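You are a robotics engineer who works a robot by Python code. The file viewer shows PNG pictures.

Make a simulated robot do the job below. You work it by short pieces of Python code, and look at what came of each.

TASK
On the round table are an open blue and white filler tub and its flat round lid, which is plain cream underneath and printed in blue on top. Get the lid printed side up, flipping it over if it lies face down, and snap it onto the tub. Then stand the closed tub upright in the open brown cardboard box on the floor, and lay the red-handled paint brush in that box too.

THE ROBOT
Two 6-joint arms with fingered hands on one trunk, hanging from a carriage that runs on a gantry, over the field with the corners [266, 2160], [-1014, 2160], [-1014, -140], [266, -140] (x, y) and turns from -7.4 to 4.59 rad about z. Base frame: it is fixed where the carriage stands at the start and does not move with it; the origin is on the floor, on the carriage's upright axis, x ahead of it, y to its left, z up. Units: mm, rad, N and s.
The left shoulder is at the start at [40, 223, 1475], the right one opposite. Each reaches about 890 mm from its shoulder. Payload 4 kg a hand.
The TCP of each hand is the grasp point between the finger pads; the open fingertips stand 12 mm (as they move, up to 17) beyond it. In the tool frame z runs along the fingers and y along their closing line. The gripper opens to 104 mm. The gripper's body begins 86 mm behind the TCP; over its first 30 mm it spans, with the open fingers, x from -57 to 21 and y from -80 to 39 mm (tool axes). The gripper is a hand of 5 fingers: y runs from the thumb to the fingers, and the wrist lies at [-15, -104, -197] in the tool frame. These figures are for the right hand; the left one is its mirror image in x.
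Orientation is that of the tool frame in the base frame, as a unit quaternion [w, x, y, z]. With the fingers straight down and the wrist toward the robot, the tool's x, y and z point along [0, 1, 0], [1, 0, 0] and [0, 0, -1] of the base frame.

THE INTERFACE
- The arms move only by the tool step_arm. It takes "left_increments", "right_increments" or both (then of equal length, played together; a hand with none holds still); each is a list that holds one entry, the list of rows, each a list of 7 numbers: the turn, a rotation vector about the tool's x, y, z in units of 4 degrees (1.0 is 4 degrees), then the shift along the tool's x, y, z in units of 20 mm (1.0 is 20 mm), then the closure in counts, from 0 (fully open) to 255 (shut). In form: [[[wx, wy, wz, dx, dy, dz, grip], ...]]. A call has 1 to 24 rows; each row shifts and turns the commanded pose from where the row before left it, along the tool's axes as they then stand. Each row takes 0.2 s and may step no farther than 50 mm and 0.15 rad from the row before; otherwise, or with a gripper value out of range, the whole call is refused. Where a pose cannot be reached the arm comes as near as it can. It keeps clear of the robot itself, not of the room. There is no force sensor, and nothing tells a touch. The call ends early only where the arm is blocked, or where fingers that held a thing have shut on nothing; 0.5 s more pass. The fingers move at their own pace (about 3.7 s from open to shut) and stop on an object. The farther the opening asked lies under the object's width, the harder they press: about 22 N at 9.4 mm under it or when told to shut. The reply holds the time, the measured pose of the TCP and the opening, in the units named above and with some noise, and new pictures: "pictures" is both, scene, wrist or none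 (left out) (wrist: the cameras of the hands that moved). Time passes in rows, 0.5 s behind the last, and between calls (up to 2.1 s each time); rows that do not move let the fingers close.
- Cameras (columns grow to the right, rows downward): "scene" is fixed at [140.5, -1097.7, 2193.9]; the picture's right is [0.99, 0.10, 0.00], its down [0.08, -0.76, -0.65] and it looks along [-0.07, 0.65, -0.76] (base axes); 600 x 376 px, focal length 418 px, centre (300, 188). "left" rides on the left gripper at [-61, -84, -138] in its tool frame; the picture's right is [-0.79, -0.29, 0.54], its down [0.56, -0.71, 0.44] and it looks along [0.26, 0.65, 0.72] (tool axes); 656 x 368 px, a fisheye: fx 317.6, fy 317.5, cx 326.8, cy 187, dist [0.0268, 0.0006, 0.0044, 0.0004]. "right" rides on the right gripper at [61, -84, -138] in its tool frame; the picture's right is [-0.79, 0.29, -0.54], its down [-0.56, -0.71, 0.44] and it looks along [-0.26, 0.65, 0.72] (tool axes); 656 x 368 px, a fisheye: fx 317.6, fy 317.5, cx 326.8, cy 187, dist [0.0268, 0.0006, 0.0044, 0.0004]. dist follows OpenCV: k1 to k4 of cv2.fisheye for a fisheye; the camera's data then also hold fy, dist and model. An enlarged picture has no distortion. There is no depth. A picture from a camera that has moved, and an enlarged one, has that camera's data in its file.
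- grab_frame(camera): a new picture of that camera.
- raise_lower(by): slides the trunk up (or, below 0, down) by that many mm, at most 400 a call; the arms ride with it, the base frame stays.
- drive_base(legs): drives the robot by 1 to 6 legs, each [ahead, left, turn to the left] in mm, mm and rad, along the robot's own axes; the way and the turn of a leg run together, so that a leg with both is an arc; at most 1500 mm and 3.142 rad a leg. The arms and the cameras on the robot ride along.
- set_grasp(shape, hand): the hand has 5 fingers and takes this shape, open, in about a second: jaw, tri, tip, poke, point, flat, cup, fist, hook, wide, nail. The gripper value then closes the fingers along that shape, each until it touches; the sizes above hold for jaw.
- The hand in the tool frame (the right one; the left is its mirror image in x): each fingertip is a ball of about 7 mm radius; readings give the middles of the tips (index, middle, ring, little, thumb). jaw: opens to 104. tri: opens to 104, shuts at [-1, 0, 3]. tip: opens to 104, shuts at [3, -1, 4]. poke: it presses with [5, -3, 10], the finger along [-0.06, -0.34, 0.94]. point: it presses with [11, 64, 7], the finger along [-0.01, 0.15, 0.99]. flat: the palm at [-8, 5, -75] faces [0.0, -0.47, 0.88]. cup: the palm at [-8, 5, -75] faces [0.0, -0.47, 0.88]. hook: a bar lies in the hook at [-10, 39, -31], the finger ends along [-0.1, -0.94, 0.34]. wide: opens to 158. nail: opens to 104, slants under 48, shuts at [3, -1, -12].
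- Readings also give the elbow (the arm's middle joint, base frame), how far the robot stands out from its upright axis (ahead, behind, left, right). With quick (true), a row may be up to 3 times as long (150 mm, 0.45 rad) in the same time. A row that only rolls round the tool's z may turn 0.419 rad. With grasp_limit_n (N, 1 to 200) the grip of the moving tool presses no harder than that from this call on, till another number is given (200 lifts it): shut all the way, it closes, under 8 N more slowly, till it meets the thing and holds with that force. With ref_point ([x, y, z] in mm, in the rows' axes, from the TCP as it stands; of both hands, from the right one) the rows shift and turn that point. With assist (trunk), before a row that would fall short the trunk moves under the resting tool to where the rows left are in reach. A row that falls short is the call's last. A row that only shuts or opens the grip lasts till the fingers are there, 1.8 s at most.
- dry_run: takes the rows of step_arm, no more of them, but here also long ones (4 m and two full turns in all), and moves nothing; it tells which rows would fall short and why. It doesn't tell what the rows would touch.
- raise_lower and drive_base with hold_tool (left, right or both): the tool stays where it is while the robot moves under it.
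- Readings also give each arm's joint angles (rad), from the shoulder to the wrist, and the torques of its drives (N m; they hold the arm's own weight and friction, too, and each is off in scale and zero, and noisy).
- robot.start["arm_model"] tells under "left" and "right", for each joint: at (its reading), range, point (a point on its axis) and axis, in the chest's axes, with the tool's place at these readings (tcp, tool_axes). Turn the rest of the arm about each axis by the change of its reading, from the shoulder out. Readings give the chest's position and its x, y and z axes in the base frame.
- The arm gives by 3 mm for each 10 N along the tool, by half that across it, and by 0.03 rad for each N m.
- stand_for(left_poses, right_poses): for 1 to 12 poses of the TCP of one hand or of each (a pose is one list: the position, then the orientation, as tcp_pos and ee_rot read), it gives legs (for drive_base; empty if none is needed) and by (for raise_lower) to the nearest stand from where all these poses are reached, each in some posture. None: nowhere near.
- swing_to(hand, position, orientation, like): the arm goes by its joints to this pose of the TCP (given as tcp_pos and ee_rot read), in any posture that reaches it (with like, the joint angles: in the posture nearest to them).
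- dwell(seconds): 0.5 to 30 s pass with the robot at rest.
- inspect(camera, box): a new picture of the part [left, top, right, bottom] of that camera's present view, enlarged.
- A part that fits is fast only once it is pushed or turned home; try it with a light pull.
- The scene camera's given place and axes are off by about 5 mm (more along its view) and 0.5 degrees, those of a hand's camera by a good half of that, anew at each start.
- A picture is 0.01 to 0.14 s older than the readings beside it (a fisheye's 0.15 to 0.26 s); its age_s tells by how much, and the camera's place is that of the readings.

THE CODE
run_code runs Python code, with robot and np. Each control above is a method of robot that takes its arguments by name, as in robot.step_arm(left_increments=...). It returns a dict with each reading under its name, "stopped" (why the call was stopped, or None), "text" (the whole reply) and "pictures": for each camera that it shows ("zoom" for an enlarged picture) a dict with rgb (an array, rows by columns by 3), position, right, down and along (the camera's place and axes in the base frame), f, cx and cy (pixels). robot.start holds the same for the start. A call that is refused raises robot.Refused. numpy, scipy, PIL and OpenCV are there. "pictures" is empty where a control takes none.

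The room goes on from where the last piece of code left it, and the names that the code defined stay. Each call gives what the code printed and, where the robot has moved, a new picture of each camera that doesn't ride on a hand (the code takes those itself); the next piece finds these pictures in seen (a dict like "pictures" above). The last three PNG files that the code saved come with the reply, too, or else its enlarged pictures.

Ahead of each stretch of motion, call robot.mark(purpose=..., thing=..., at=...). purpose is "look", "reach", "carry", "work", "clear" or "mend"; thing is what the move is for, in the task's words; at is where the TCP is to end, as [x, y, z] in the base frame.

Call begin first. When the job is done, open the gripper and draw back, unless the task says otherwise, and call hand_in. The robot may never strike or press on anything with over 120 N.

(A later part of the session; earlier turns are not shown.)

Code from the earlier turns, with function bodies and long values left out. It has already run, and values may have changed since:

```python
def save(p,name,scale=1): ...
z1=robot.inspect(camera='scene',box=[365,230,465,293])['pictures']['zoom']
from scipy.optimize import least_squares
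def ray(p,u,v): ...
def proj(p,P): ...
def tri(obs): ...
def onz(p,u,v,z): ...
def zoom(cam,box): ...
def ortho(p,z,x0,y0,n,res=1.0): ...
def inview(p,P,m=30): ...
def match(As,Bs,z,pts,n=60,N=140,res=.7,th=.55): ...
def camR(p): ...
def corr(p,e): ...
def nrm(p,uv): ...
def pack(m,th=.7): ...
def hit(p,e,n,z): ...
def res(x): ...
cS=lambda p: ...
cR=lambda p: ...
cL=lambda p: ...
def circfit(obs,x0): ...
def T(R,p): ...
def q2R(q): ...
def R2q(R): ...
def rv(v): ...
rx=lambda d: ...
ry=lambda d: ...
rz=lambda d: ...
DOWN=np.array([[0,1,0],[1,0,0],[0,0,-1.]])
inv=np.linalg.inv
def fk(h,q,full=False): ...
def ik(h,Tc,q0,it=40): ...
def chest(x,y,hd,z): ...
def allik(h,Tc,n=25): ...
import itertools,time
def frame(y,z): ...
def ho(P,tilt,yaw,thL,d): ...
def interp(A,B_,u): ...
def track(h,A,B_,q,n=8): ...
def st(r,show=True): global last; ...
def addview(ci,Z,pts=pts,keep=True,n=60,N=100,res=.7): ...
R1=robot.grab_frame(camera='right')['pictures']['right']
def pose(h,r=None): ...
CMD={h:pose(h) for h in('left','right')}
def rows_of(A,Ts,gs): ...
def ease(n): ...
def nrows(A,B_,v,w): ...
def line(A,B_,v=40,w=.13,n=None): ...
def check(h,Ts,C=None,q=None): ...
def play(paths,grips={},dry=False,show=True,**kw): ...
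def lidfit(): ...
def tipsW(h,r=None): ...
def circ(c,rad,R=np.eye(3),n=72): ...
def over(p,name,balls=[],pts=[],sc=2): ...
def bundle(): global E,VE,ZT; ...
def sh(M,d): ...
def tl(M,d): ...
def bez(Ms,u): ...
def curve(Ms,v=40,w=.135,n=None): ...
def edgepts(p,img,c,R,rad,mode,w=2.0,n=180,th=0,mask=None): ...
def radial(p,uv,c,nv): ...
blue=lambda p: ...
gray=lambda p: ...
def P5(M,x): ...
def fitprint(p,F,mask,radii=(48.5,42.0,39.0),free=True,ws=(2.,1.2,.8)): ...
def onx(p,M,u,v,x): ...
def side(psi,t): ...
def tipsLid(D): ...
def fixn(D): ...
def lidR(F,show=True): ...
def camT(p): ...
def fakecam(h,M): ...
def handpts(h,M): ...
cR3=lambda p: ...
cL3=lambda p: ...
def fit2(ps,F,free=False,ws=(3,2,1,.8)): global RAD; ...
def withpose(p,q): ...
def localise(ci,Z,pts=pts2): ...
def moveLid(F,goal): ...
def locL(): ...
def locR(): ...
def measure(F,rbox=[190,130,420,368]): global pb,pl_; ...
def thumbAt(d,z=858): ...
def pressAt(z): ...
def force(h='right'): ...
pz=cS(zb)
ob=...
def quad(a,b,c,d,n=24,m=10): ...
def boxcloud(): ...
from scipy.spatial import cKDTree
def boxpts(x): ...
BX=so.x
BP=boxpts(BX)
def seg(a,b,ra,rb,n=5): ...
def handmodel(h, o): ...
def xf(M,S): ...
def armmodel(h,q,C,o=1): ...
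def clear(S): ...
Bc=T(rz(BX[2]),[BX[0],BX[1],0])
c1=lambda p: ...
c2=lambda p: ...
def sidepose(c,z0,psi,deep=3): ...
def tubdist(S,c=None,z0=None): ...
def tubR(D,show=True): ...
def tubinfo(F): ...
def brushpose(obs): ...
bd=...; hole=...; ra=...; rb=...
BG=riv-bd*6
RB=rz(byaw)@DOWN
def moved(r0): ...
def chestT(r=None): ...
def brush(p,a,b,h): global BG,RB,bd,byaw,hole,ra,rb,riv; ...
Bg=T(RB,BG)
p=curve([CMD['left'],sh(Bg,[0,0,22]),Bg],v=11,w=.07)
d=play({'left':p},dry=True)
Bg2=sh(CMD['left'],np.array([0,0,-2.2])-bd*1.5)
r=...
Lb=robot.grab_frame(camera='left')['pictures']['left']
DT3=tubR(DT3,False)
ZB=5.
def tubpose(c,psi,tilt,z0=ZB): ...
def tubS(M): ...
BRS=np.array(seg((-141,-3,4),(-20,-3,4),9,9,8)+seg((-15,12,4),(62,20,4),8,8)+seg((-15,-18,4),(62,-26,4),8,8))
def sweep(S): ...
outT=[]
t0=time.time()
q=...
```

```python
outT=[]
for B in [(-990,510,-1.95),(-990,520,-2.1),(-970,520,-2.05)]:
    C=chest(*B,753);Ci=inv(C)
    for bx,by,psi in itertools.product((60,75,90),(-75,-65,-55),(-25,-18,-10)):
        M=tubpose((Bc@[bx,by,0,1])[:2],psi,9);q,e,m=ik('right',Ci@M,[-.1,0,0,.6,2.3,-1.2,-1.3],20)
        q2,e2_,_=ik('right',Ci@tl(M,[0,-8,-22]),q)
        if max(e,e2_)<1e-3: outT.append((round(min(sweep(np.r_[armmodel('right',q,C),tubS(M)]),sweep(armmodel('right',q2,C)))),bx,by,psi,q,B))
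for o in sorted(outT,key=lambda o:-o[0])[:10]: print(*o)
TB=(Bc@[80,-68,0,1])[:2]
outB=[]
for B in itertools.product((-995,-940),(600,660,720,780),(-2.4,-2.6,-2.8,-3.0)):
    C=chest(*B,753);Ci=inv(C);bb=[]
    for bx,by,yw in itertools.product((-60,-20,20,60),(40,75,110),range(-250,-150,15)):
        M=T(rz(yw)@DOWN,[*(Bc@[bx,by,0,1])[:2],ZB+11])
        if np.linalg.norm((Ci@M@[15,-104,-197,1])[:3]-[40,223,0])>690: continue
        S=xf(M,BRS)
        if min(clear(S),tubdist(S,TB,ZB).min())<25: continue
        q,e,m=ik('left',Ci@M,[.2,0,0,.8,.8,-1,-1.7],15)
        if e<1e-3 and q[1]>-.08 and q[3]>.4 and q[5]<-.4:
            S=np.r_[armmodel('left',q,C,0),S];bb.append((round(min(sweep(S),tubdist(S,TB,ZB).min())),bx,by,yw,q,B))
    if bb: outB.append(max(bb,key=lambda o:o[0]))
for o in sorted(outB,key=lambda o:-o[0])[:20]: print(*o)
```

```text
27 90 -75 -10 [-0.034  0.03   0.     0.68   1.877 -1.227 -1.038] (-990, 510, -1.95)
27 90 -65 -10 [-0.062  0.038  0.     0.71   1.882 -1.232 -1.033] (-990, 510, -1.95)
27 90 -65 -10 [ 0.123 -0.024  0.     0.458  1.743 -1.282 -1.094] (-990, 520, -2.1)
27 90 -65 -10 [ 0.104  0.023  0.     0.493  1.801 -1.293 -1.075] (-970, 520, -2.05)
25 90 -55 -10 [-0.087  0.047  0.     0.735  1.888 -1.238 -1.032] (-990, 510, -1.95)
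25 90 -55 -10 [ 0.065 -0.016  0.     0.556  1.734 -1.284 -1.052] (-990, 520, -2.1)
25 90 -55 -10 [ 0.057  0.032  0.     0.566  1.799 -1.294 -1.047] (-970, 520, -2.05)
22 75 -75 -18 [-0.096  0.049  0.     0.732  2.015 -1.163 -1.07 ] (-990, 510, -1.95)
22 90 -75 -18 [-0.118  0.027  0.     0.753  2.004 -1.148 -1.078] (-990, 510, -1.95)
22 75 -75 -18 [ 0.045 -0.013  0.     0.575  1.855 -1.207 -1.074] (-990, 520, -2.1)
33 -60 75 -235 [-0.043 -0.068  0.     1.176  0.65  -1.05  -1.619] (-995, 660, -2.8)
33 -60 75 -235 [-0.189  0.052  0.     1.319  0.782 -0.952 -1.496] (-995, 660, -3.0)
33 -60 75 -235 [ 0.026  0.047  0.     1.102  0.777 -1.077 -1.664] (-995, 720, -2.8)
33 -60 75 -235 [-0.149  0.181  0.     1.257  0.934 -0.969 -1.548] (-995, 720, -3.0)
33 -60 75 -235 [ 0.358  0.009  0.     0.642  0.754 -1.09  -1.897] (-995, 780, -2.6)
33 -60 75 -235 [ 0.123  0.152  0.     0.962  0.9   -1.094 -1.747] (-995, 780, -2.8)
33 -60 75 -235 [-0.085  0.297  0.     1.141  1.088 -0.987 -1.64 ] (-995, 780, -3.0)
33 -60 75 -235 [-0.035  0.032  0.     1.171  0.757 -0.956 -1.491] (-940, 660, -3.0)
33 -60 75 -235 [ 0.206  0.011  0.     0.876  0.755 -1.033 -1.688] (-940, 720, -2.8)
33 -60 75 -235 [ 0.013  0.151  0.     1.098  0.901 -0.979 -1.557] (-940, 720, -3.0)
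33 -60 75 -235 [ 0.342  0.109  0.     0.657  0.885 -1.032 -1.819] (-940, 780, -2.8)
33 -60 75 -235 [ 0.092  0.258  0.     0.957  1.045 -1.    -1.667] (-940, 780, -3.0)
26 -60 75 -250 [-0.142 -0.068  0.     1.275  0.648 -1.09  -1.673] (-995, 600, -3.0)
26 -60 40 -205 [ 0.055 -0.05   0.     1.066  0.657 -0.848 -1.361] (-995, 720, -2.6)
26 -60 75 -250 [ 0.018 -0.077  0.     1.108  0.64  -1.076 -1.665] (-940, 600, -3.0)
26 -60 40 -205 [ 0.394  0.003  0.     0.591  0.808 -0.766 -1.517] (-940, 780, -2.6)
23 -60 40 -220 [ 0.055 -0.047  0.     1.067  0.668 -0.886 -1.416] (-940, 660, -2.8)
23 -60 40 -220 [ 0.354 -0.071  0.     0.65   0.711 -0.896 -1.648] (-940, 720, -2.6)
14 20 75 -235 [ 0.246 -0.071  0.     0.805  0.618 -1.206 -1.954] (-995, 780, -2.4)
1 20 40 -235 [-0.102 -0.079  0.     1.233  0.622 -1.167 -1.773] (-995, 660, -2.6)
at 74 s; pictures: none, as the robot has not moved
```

```python
clip=tri([(cS(z1),218/2,643/2),(cR(R1),333/2,130/2)]);clip2=tri([(cS(z1),128/2,697/2),(cR(R1),346/2,168/2)]);print(clip,clip2)
def leg(x,y,hd):
    C=chestT();h0=last['robot x, y, heading'][2];th=hd-h0;d=(inv(C)@[x,y,0,1])[:2]
    V=np.eye(2) if abs(th)<1e-4 else np.array([[np.sin(th),-(1-np.cos(th))],[1-np.cos(th),np.sin(th)]])/th
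    return [*map(float,np.linalg.solve(V,d)),float(th)]
lg=leg(-985,505,-1.95);print(lg)
assert max(clip[0][2],clip2[0][2])<762 and np.hypot(*lg[:2])<1400
TP=tubpose((Bc@[88,-68,0,1])[:2],-12,9)
robot.mark(purpose='carry',thing='tub',at=[float(x) for x in TP[:3,3].round()])
r0=last;st(robot.drive_base(legs=[lg]),False);moved(r0);print(last['text'][-80:])
DT3=tubR(DT3,False)
Rb=robot.grab_frame(camera='right')['pictures']['right'];over(cR(Rb),'r.png',[],[np.array(list(BP.values()))])
Lb=robot.grab_frame(camera='left')['pictures']['left'];save(Lb,'l.png',2)
```

```text
(array([ 360.321, -315.599,  750.459]), [0.9, 0.9]) (array([ 333.091, -333.988,  747.459]), [0.9, 0.9])
[-924.89159521298, -873.8779964318928, -1.559]
left cmd-meas [-0.398  2.488 -0.816]
right cmd-meas [ 0.758 -1.057 -1.716]
None [-983.1, 489.8, -1.969] [-982.2, 491.8, 1355.4] 81.0 34.7 96.3
9233, -0.0004], [0.9233, -0.384, 0.0], [-0.0002, -0.0004, 1.0]]
cut short: leg 1
[102, 103, 27] res 0.099 [48.282 42.15  39.033] lid [-1217.97    105.559   882.072] n [-0.086  0.039 -0.996] off [-1605.461   362.484    23.954]
lid in R [31.323 -8.107 11.288] [-0.999 -0.015  0.045]
at 81 s; pictures: scene, r.png, l.png
```

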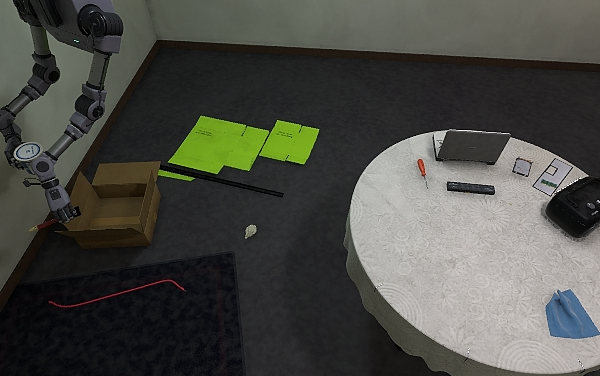

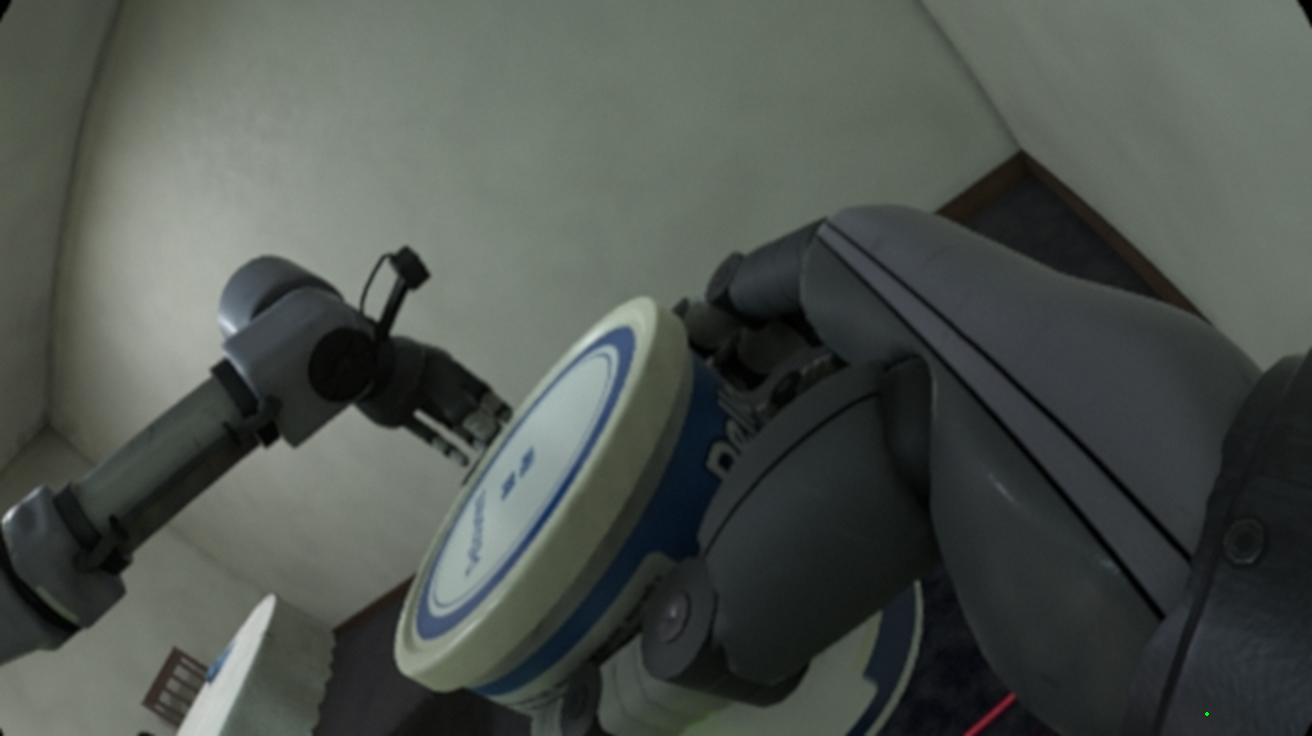

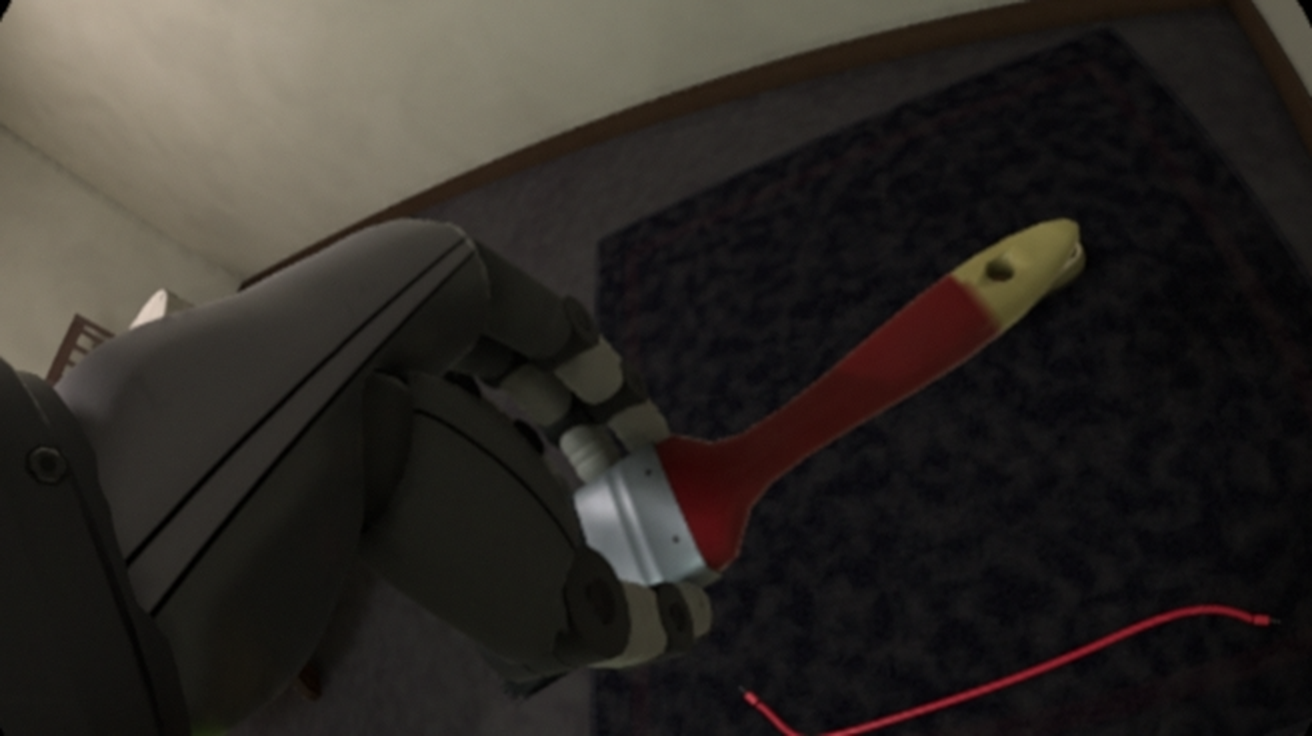

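```python
C=chestT();DZ=C[2,3]-753
Rh=sh(TP,[0,0,DZ+25]);Lt=C@T(rz(-60)@DOWN,[270,265,-400])
pr=line(CMD['right'],Rh,v=24);pl=curve([CMD['left'],sh(interp(CMD['left'],Lt,.5),C[:3,:3]@[30,30,0]),Lt],v=35,w=.14)
pr=line(CMD['right'],Rh,n=len(pl))
qr=check('right',pr);ql=check('left',pl)
Cl=sh(C,[0,0,-DZ])
print('clear',clear(armmodel('right',qr,Cl)),clear(np.r_[armmodel('left',ql,Cl,0),xf(sh(Lt,[0,0,-DZ]),BRS)]))
print(proj(fakecam('left',sh(Lt,[0,0,-DZ])),np.array([TP[:3,3],BP['NW1'],BP['SW1'],BP['NE1']])))
q=last['left_joint angles']
for M in pl[::2]: q,_,_=ik('left',inv(C)@M,q);print(q)
d=play({'right':pr,'left':pl},dry=True)
if 'every row' in d['text']:
    r=play({'right':pr,'left':pl})
    DT3=tubR(DT3,False)
    Lb=robot.grab_frame(camera='left')['pictures']['left'];over(cL(Lb),'l.png',[],[np.array(list(BP.values()))])
    Rb=robot.grab_frame(camera='right')['pictures']['right'];over(cR(Rb),'r.png',[],[np.array(list(BP.values()))])
```

```text
right rows 17 margin 0.459 err 0.0 [-0.234  0.057  0.     1.038  1.86  -1.178 -0.875]
left rows 17 margin 0.0 err 0.0124 [-0.682  1.055  0.     2.513  0.942 -0.896 -0.336]
clear 41.516857915658214 39.58181444798667
[[475.026 112.427]
 [476.035 -34.208]
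 [337.943  63.568]
 [649.764  43.128]]
[ 0.442 -0.125  0.     0.893 -0.747 -1.067  1.268]
[ 0.277 -0.111  0.     1.225 -0.603 -1.061  0.91 ]
[ 0.124 -0.075  0.     1.537 -0.378 -1.086  0.517]
[-0.003 -0.006  0.     1.795 -0.123 -1.156  0.19 ]
[-0.121  0.105  0.     2.01   0.139 -1.242 -0.046]
[-0.24   0.268  0.     2.189  0.403 -1.294 -0.196]
[-0.375  0.495  0.     2.338  0.661 -1.259 -0.285]
[-0.55   0.815  0.     2.465  0.879 -1.085 -0.341]
[-0.682  1.055  0.     2.513  0.942 -0.896 -0.336]
every row is in reach
left fingertips at the last pose, as now bent (base frame): [[-865.0, 144.0, 953.0], [-862.0, 126.0, 953.0], [-859.0, 108.0, 957.0], [-852.0, 90.0, 969.0], [-810.0, 143.0, 954.0]]
right fingertips at the last pose, as now bent (base frame): [[-1094.0, 254.0, 729.0], [-1096.0, 255.0, 709.0], [-1103.0, 258.0, 690.0], [-1116.0, 268.0, 671.0], [-1077.0, 364.0, 719.0]]
right pos [-1087.4   303.    719.9] err [1.334 0.893 1.699] rot err deg [-0.078 -0.182 -0.13 ] open 96.3 
 tips [[10.7, 49.4, 4.1], [-9.5, 47.8, 5.2], [-29.5, 46.1, 1.4], [-51.5, 39.2, -10.8], [-1.0, -62.8, 0.1]] 
 q [-0.239, 0.058, 0.0, 1.047, 1.862, -1.176, -0.871] tau [4.14, -1.18, -0.27, 5.2, 2.25, -2.03, 0.3]
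left pos [-839.4  137.2  955.8] err [ 1.801 -3.538  0.4  ] rot err deg [ 0.13   0.496 -0.037] open 34.7 
 tips [[-7.8, 24.2, 4.0], [10.2, 22.8, 3.9], [27.2, 22.5, 0.2], [47.0, 18.0, -12.4], [0.0, -31.5, 2.8]] 
 q [-0.7, 1.117, 0.0, 2.508, 0.956, -0.827, -0.314] tau [4.11, 8.35, -0.53, 4.8, -0.84, 0.58, 0.41]
stopped None t 85.6 chest [-982.3, 491.6, 1355.4] ["left joints allow a turn about the tool's z of: [1.047, 0.0]", "right joints allow a turn about the tool's z of: [2.967, -0.349]"]
[109, 87, 29] res 0.095 [48.282 42.15  39.033] lid [-1071.98    307.37    749.918] n [-0.105  0.042 -0.994] off [-1459.47    564.294  -108.199]
lid in R [31.837 -7.492  9.395] [-0.999 -0.02   0.041]
at 86 s; pictures: scene, l.png, r.png
```

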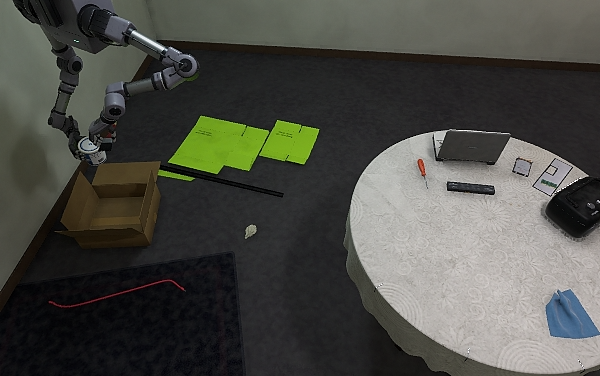

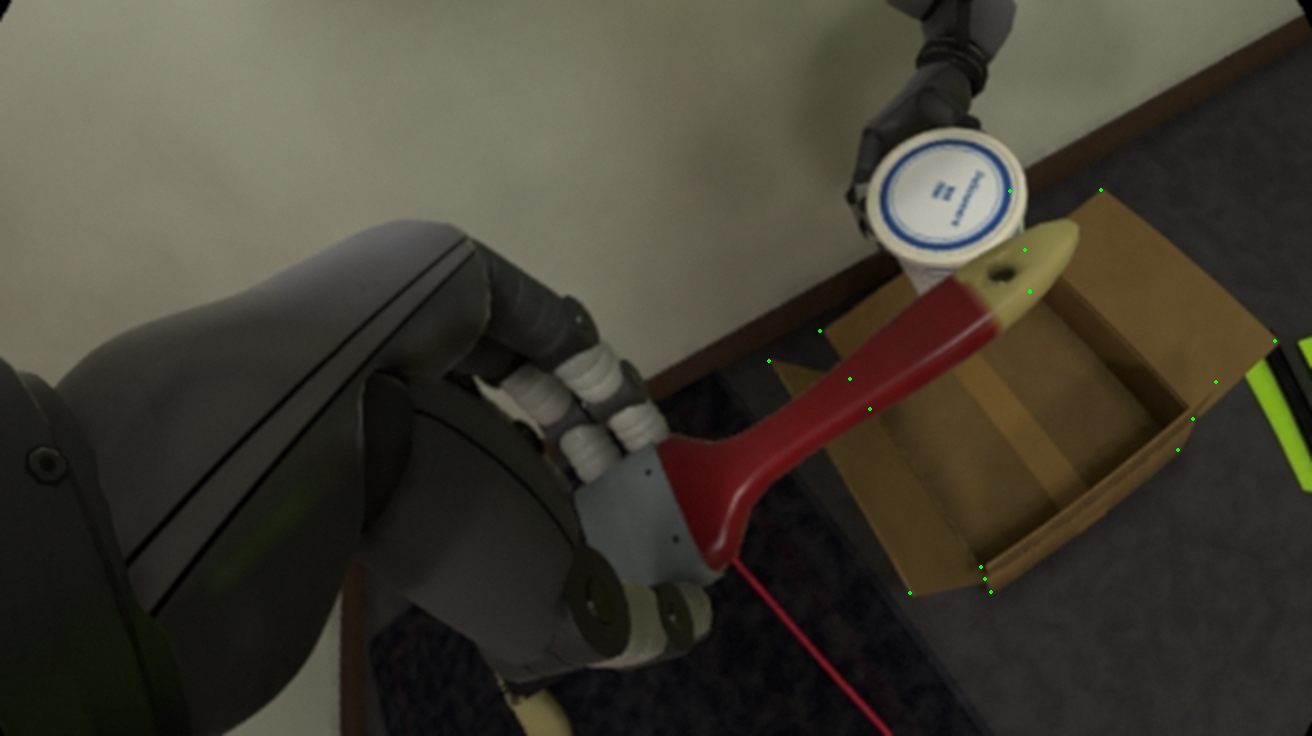

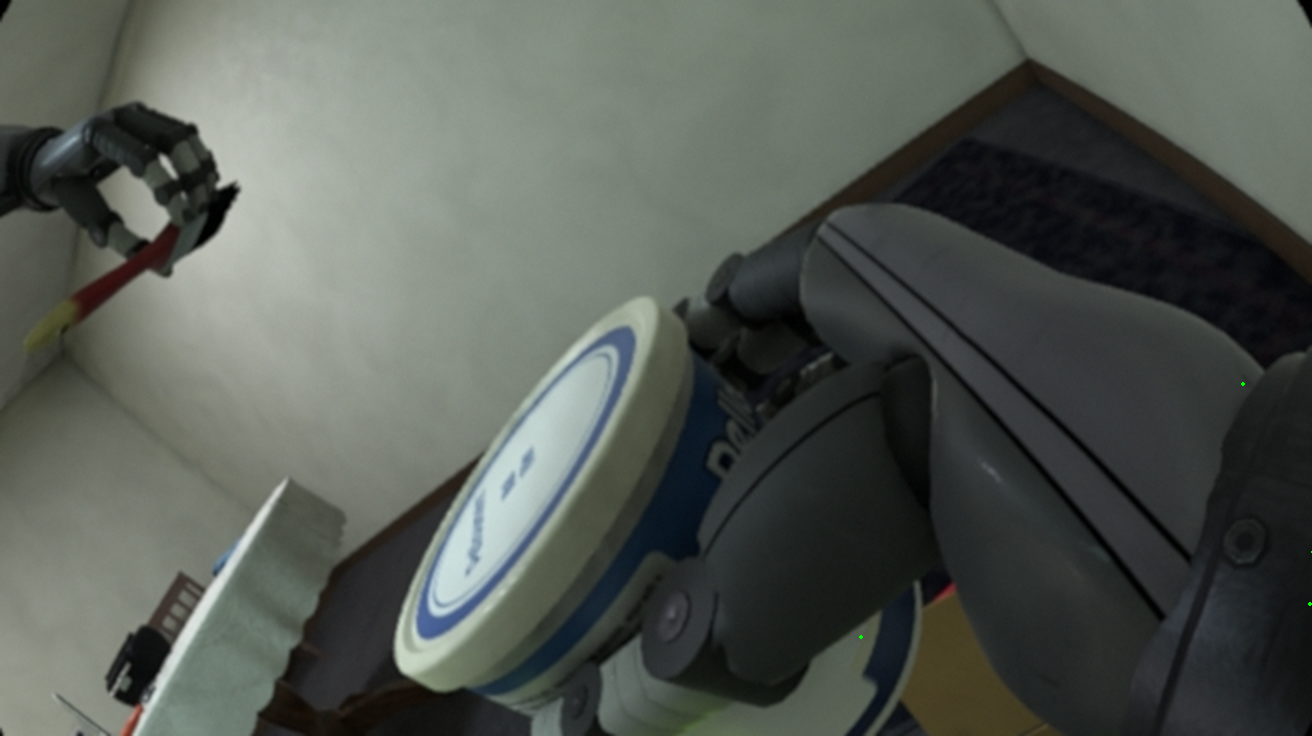

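```python
f1=zoom('left',[375,85,645,305]);over(cL(f1),'f1.png',[],[np.array(list(BP.values()))])
f2=zoom('left',[410,0,530,110]);save(f2,'f2.png',2)
```

```text
at 86 s; pictures: f1.png, f2.png
```

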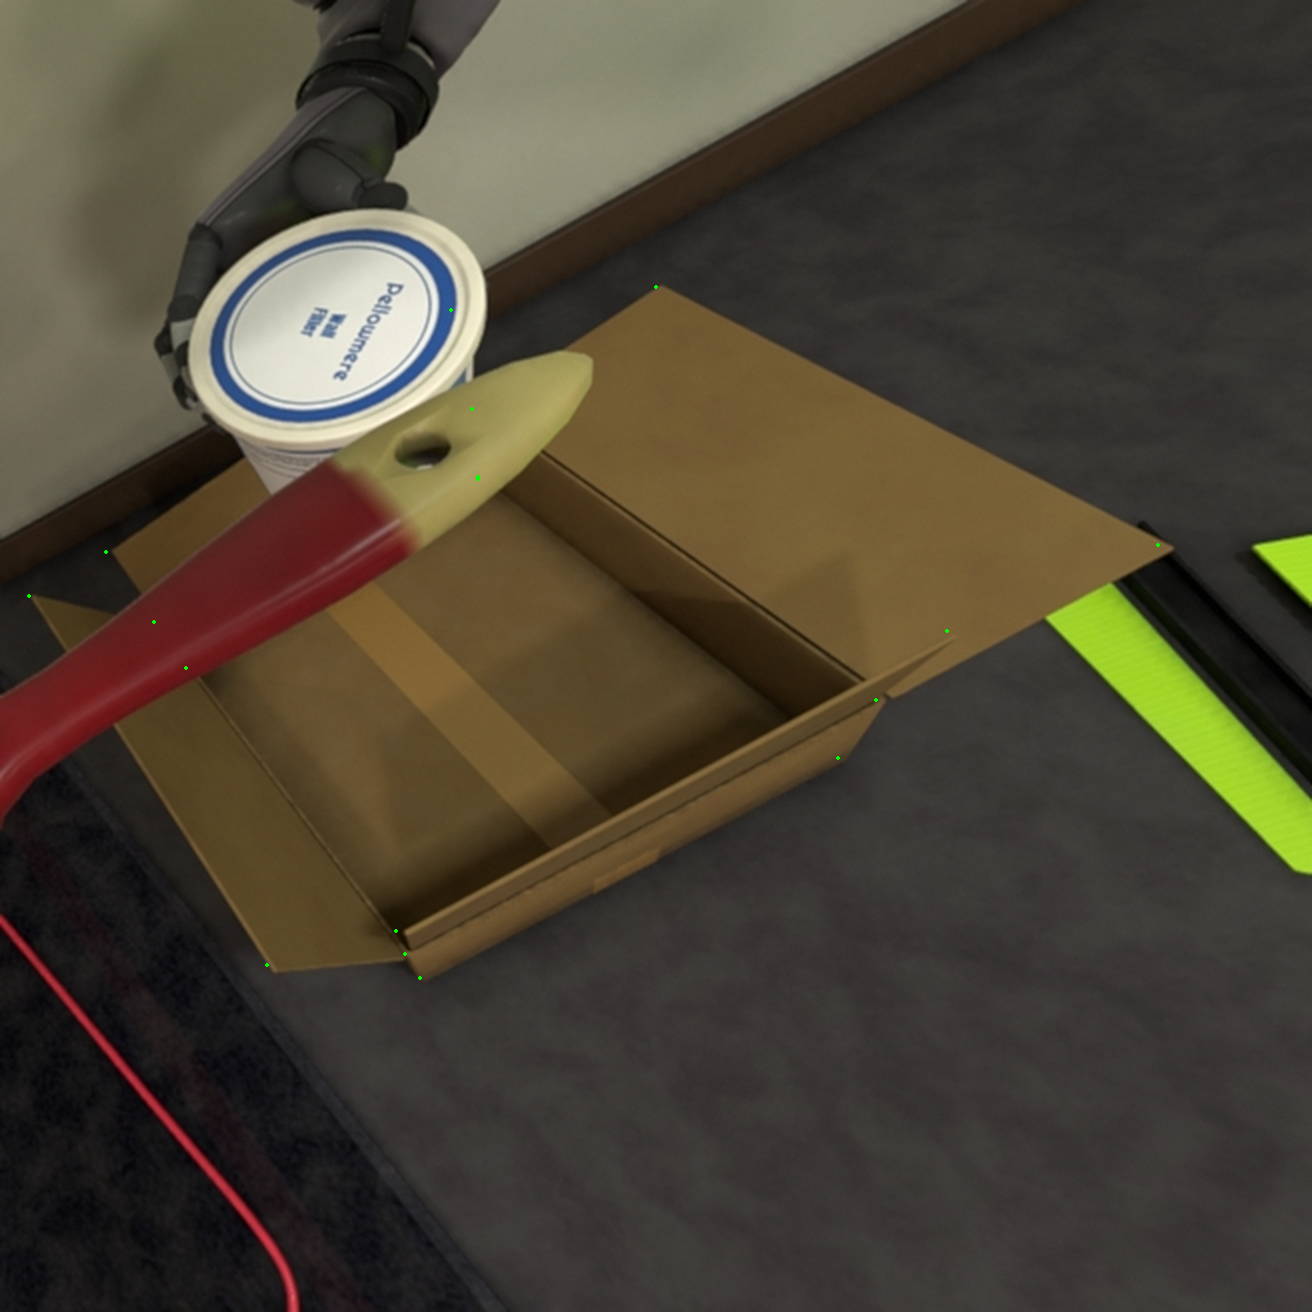

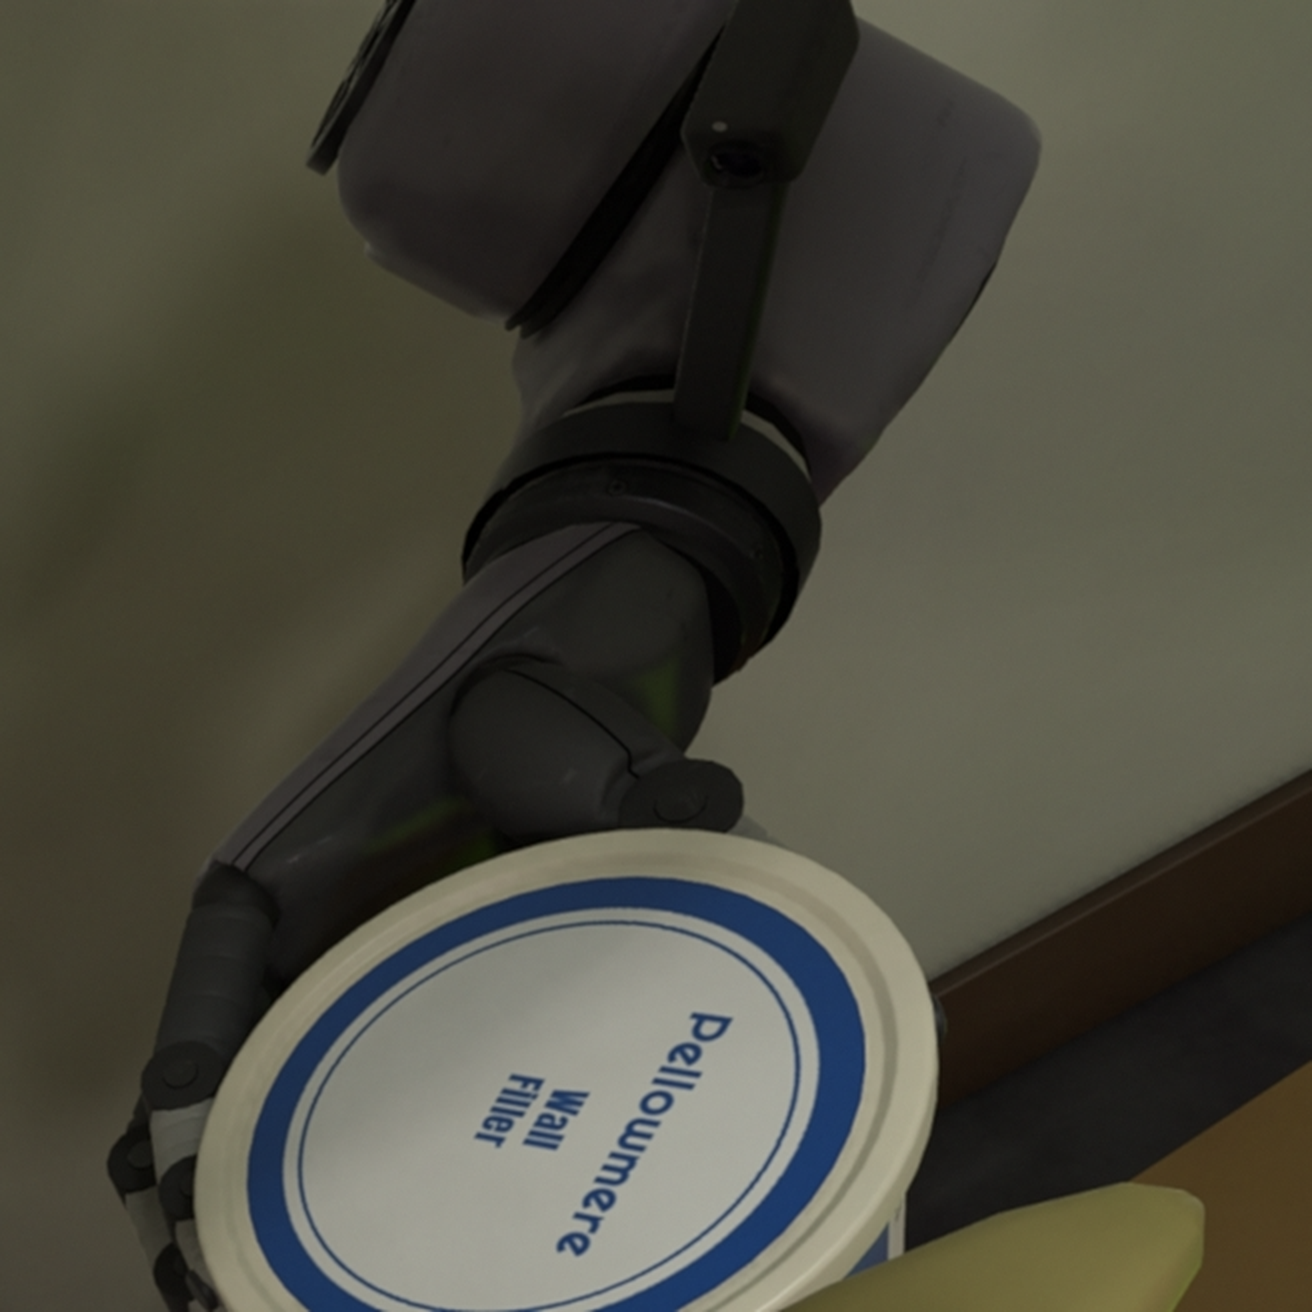

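```python
ob2=dict(SEy=(274,972),SE1=(407,957),SE0=(424,980),SEx=(404,933),NE0=(842,759),NE1=(886,699),NEx=(956,636),NEy=(1175,548),NWy=(660,284),SWx=(112,551),SWy=(31,595))
pf=cL(f1)
so=least_squares(lambda x:np.concatenate([proj(pz,boxpts(x)[k])[0]*2-v for k,v in ob.items()]+[proj(pf,boxpts(x)[k])[0]*2-v for k,v in ob2.items()]),BX);print(so.x-BX,abs(so.fun).max());BX=so.x;BP=boxpts(BX);KD=cKDTree(boxcloud());Bc=T(rz(BX[2]),[BX[0],BX[1],0])
def bothS(): return np.r_[armmodel('right',last['right_joint angles'],chestT()),tubS(pose('right'))],np.r_[armmodel('left',last['left_joint angles'],chestT(),0),xf(pose('left'),BRS)]
cl=[[round(clear(S-[0,0,z,0])) for z in range(300,605,50)] for S in bothS()];print(cl);assert np.min(cl)>28
r0=last;st(robot.raise_lower(by=-400),False);moved(r0)
DT3=tubR(DT3,False)
Lb=robot.grab_frame(camera='left')['pictures']['left'];over(cL(Lb),'l.png',[],[np.array(list(BP.values()))])
save(zoom('scene',[40,140,190,255]),'zb.png',2)
```

```text
[ 0.234  1.754 -0.036  1.738  0.23  -0.418  0.25  -0.61   4.135 -2.499 -0.206 -2.115  0.017 -1.719] 7.010977743690773
[[106, 88, 84, 70, 63, 43, 40], [338, 288, 238, 188, 139, 90, 44]]
left cmd-meas [-0.701  3.538 -1.9  ]
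right cmd-meas [ 0.066  0.107 -3.399]
None [-983.1, 489.8, -1.969] [-982.4, 492.6, 954.3] 91.1 35.4 96.3
[73, 63, 24] res 0.085 [48.282 42.15  39.033] lid [-1070.636   307.326   350.684] n [-0.102  0.037 -0.994] off [-1458.126   564.25   -507.433]
lid in R [32.409 -8.135 12.118] [-0.999 -0.013  0.046]
at 91 s; pictures: scene, l.png, zb.png
```

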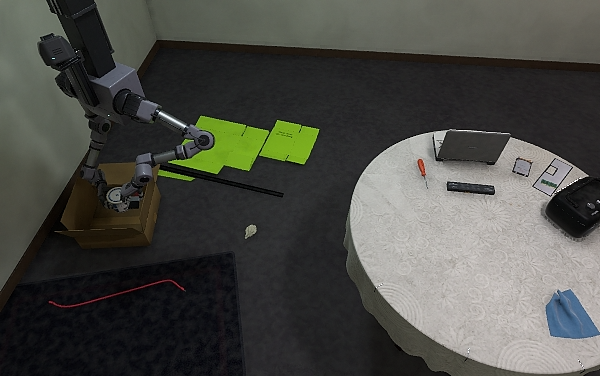

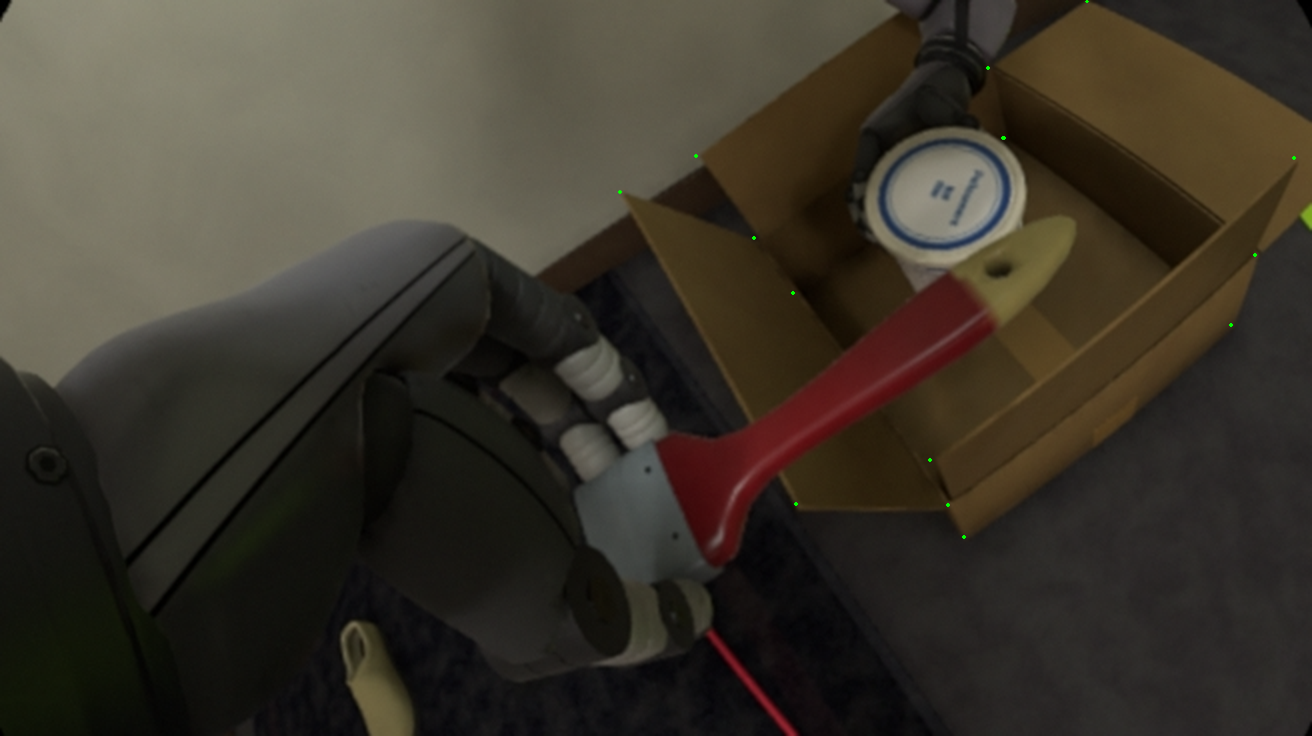

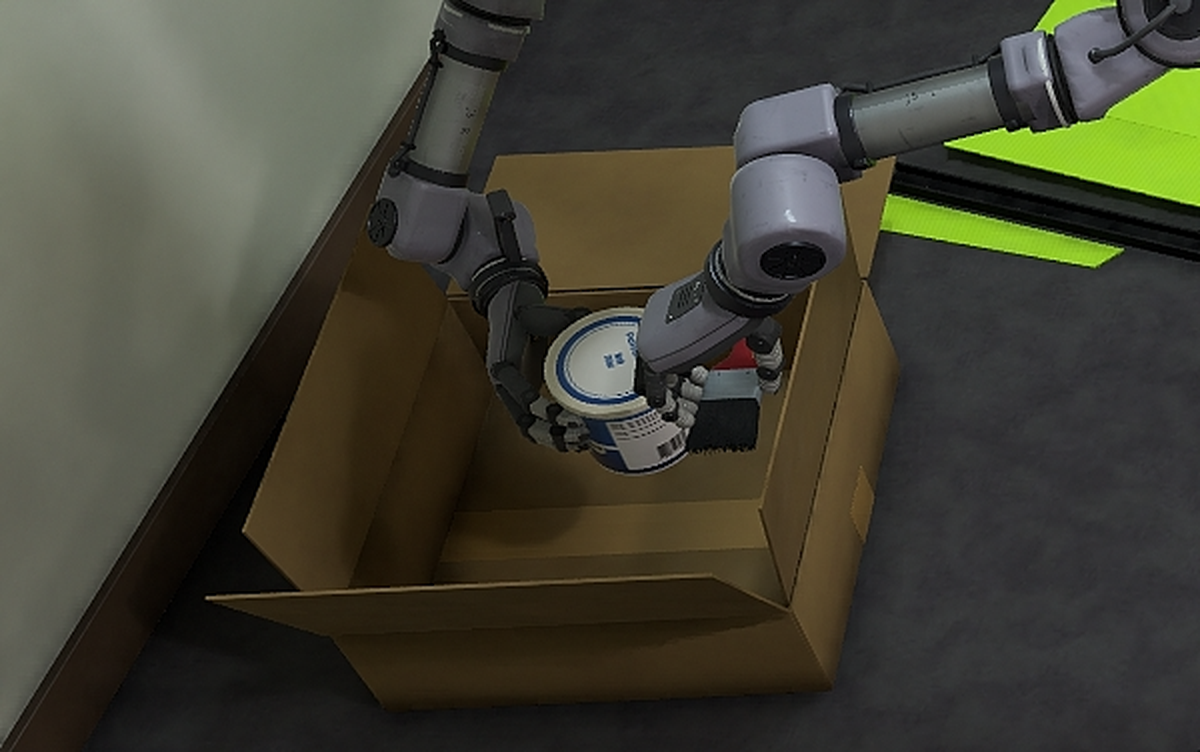

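```python
r0=last;st(robot.raise_lower(by=-204),False);moved(r0);print(last['trunk travel left (down, up)'],last['right_joint torques'])
DT3=tubR(DT3,False);tubinfo(pose('right')@DT3)
F=CMD['right']@DT3;TB=tl(F,[0,0,109.3])[:2,3]
for t in (9,7,5,4,3): print(t,ik('right',inv(chestT())@tubpose(TB,-12,t,3),last['right_joint angles'])[:2])
Lb=robot.grab_frame(camera='left')['pictures']['left'];over(cL(Lb),'l.png',[],[np.array(list(BP.values()))])
Rb=robot.grab_frame(camera='right')['pictures']['right'];over(cR(Rb),'r.png',[],[np.array(list(BP.values()))])
save(zoom('scene',[60,160,180,250]),'zb.png',2)
```

```text
left cmd-meas [ 0.799  3.738 -0.8  ]
right cmd-meas [-1.434 -2.293 -1.399]
None [-983.1, 489.8, -1.969] [-983.1, 491.1, 752.0] 94.2 34.8 95.7
[-4.0, 796.0] [4.18, -0.3, -0.36, 5.14, 2.35, -2.16, 0.26]
[103, 106, 29] res 0.074 [48.282 42.15  39.033] lid [-1071.831   307.361   146.958] n [-0.1    0.036 -0.994] off [-1459.322   564.285  -711.16 ]
lid in R [32.721 -6.817 10.272] [-0.999 -0.015  0.048]
tilt 6.131443341364742 bottom z 33.12773855246369 43.43804630042225
r [56.996 55.695 55.125 53.495 56.709] z [20.853 41.104 60.924 82.42  34.04 ] ang [132.493 132.521 137.607 153.151 -66.75 ]
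9 (array([-0.073,  0.058,  0.   ,  0.685,  1.922, -1.246, -1.068]), np.float64(1.599070786203939e-05))
7 (array([ 0.077,  0.065,  0.   ,  0.367,  1.973, -1.342, -1.209]), np.float64(0.0017296127098707062))
5 (array([ 0.113,  0.069,  0.   ,  0.288,  1.998, -1.389, -1.23 ]), np.float64(0.04188413628426825))
4 (array([ 0.132,  0.071,  0.   ,  0.245,  2.008, -1.415, -1.241]), np.float64(0.06695111876458265))
3 (array([ 0.131,  0.073,  0.   ,  0.245,  2.016, -1.429, -1.232]), np.float64(0.08183803429905982))
at 94 s; pictures: scene, l.png, r.png, zb.png
```

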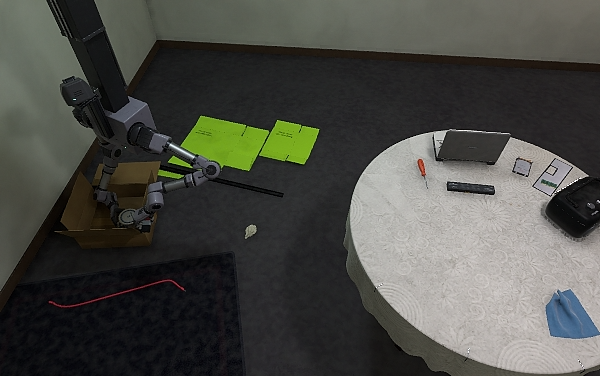

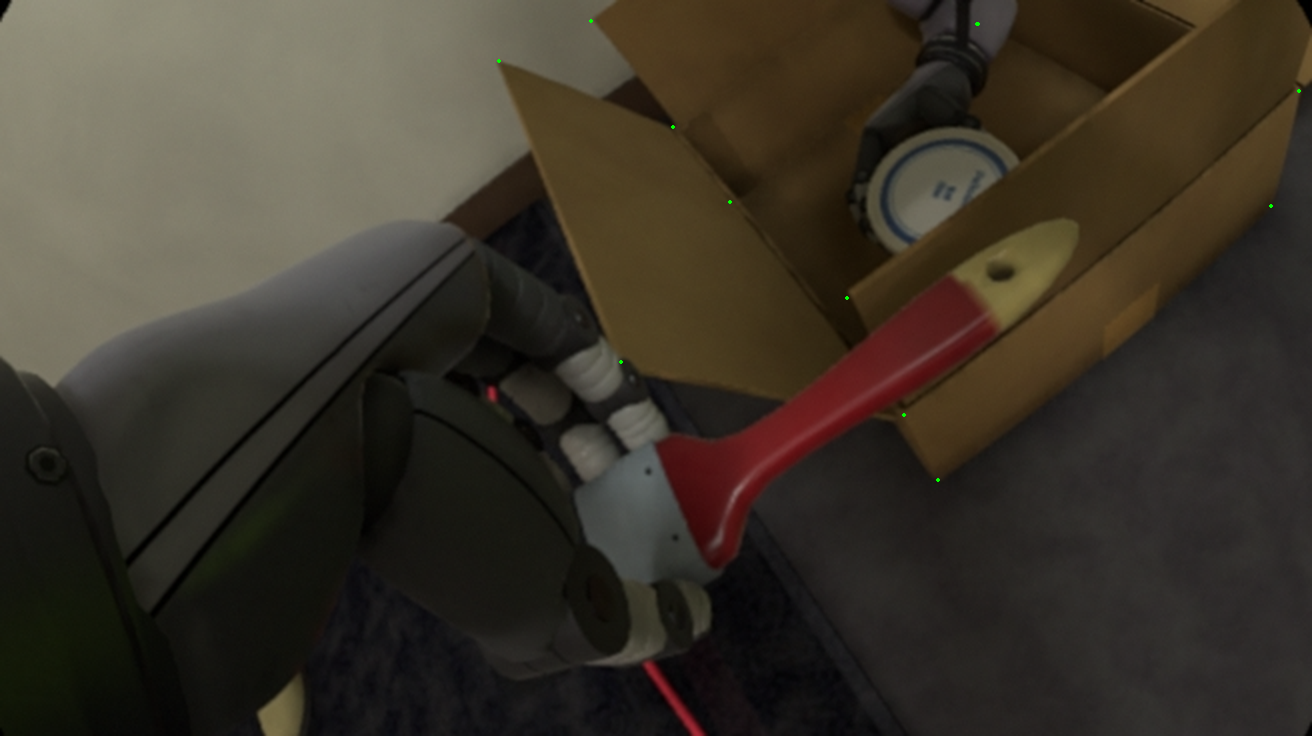

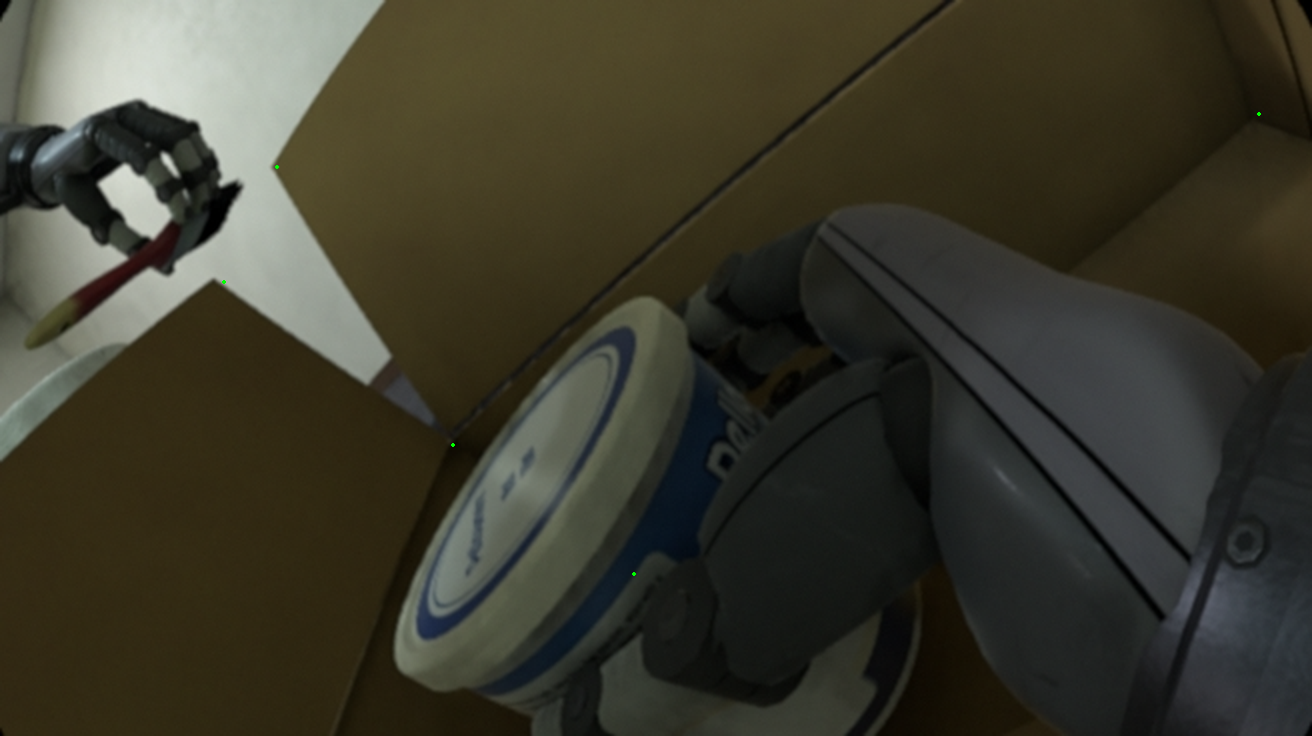

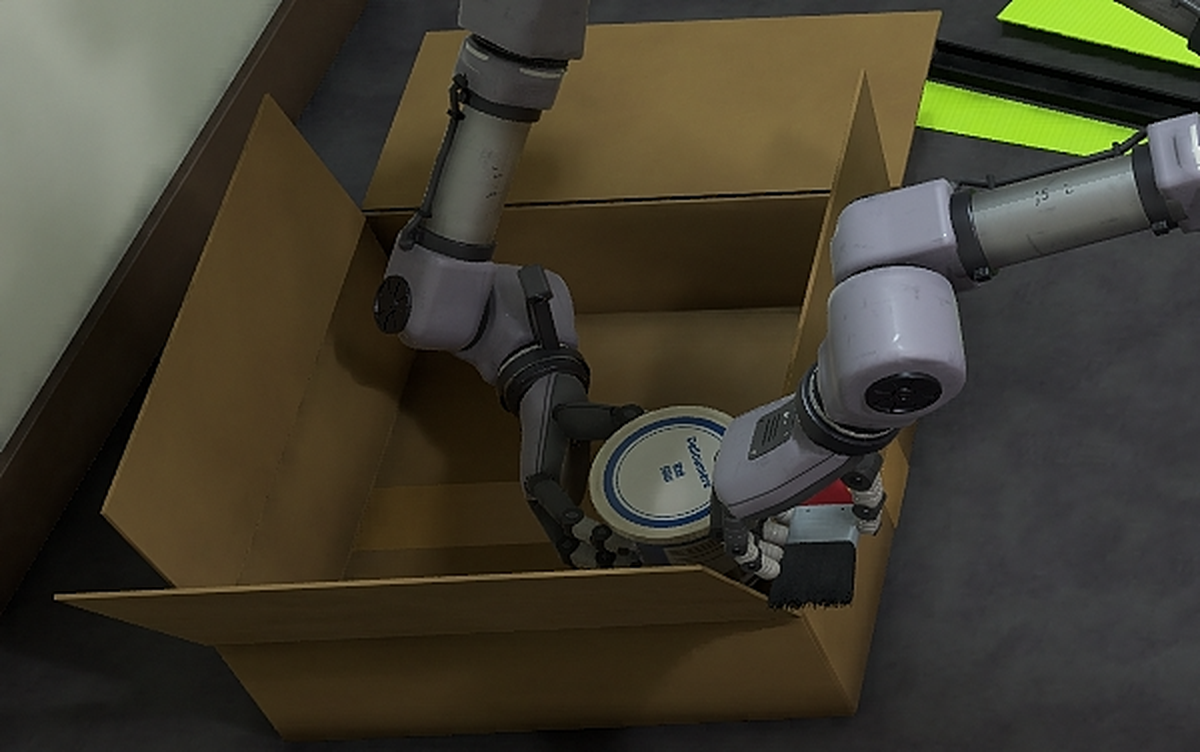

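```python
tau0=np.array(last['right_joint torques'])
Pd=tubpose(TB,-12,8.3,1)
p=[interp(CMD['right'],Pd,u) for u in (.12,.33,.55,.72,.84,.93,1)];check('right',p)
d=play({'right':p},dry=True)
if 'every row' in d['text']:
    robot.mark(purpose='carry',thing='tub',at=[float(x) for x in Pd[:3,3].round()])
    r=play({'right':p});print(force())
    DT4=tubR(DT3);tubinfo(pose('right')@DT4)
    save(zoom('right',[330,230,540,368]),'r.png',2)
```

```text
right rows 7 margin 0.459 err 0.0001 [-0.017  0.06   0.     0.564  1.945 -1.281 -1.124]
every row is in reach
right fingertips at the last pose, as now bent (base frame): [[-1095.0, 254.0, 94.0], [-1097.0, 255.0, 74.0], [-1103.0, 258.0, 55.0], [-1116.0, 268.0, 36.0], [-1078.0, 364.0, 84.0]]
right pos [-1091.1   303.     84.9] err [-0.635  1.195  1.279] rot err deg [-0.129 -0.051  0.207] open 96.2 
 tips [[9.7, 50.5, 4.4], [-9.5, 47.8, 5.2], [-29.5, 46.1, 1.4], [-50.8, 39.2, -12.6], [-1.0, -62.8, 0.1]] 
 q [-0.028, 0.061, 0.0, 0.592, 1.937, -1.278, -1.108] tau [4.92, -0.73, -0.31, 3.08, 1.18, -1.82, 0.13]
stopped None t 96.3 chest [-983.0, 491.2, 751.8] ["right joints allow a turn about the tool's z of: [2.793, 0.0]"]
[ 1.071  2.357 -5.716]
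[108, 113, 32] res 0.058 [48.282 42.15  39.033] lid [-1073.915   307.265   116.721] n [-0.065  0.033 -0.997] off [-1461.406   564.189  -741.397]
lid in R [33.79  -7.622 11.233] [-0.997 -0.021  0.073]
tilt 4.18834257155597 bottom z 4.185180213833348 11.240288797082258
r [59.23  57.055 56.886 57.043 56.132] z [22.296 41.556 61.257 81.621 35.044] ang [133.51  134.442 139.874 156.844 -68.872]
at 96 s; pictures: scene, b2.png, r.png
```

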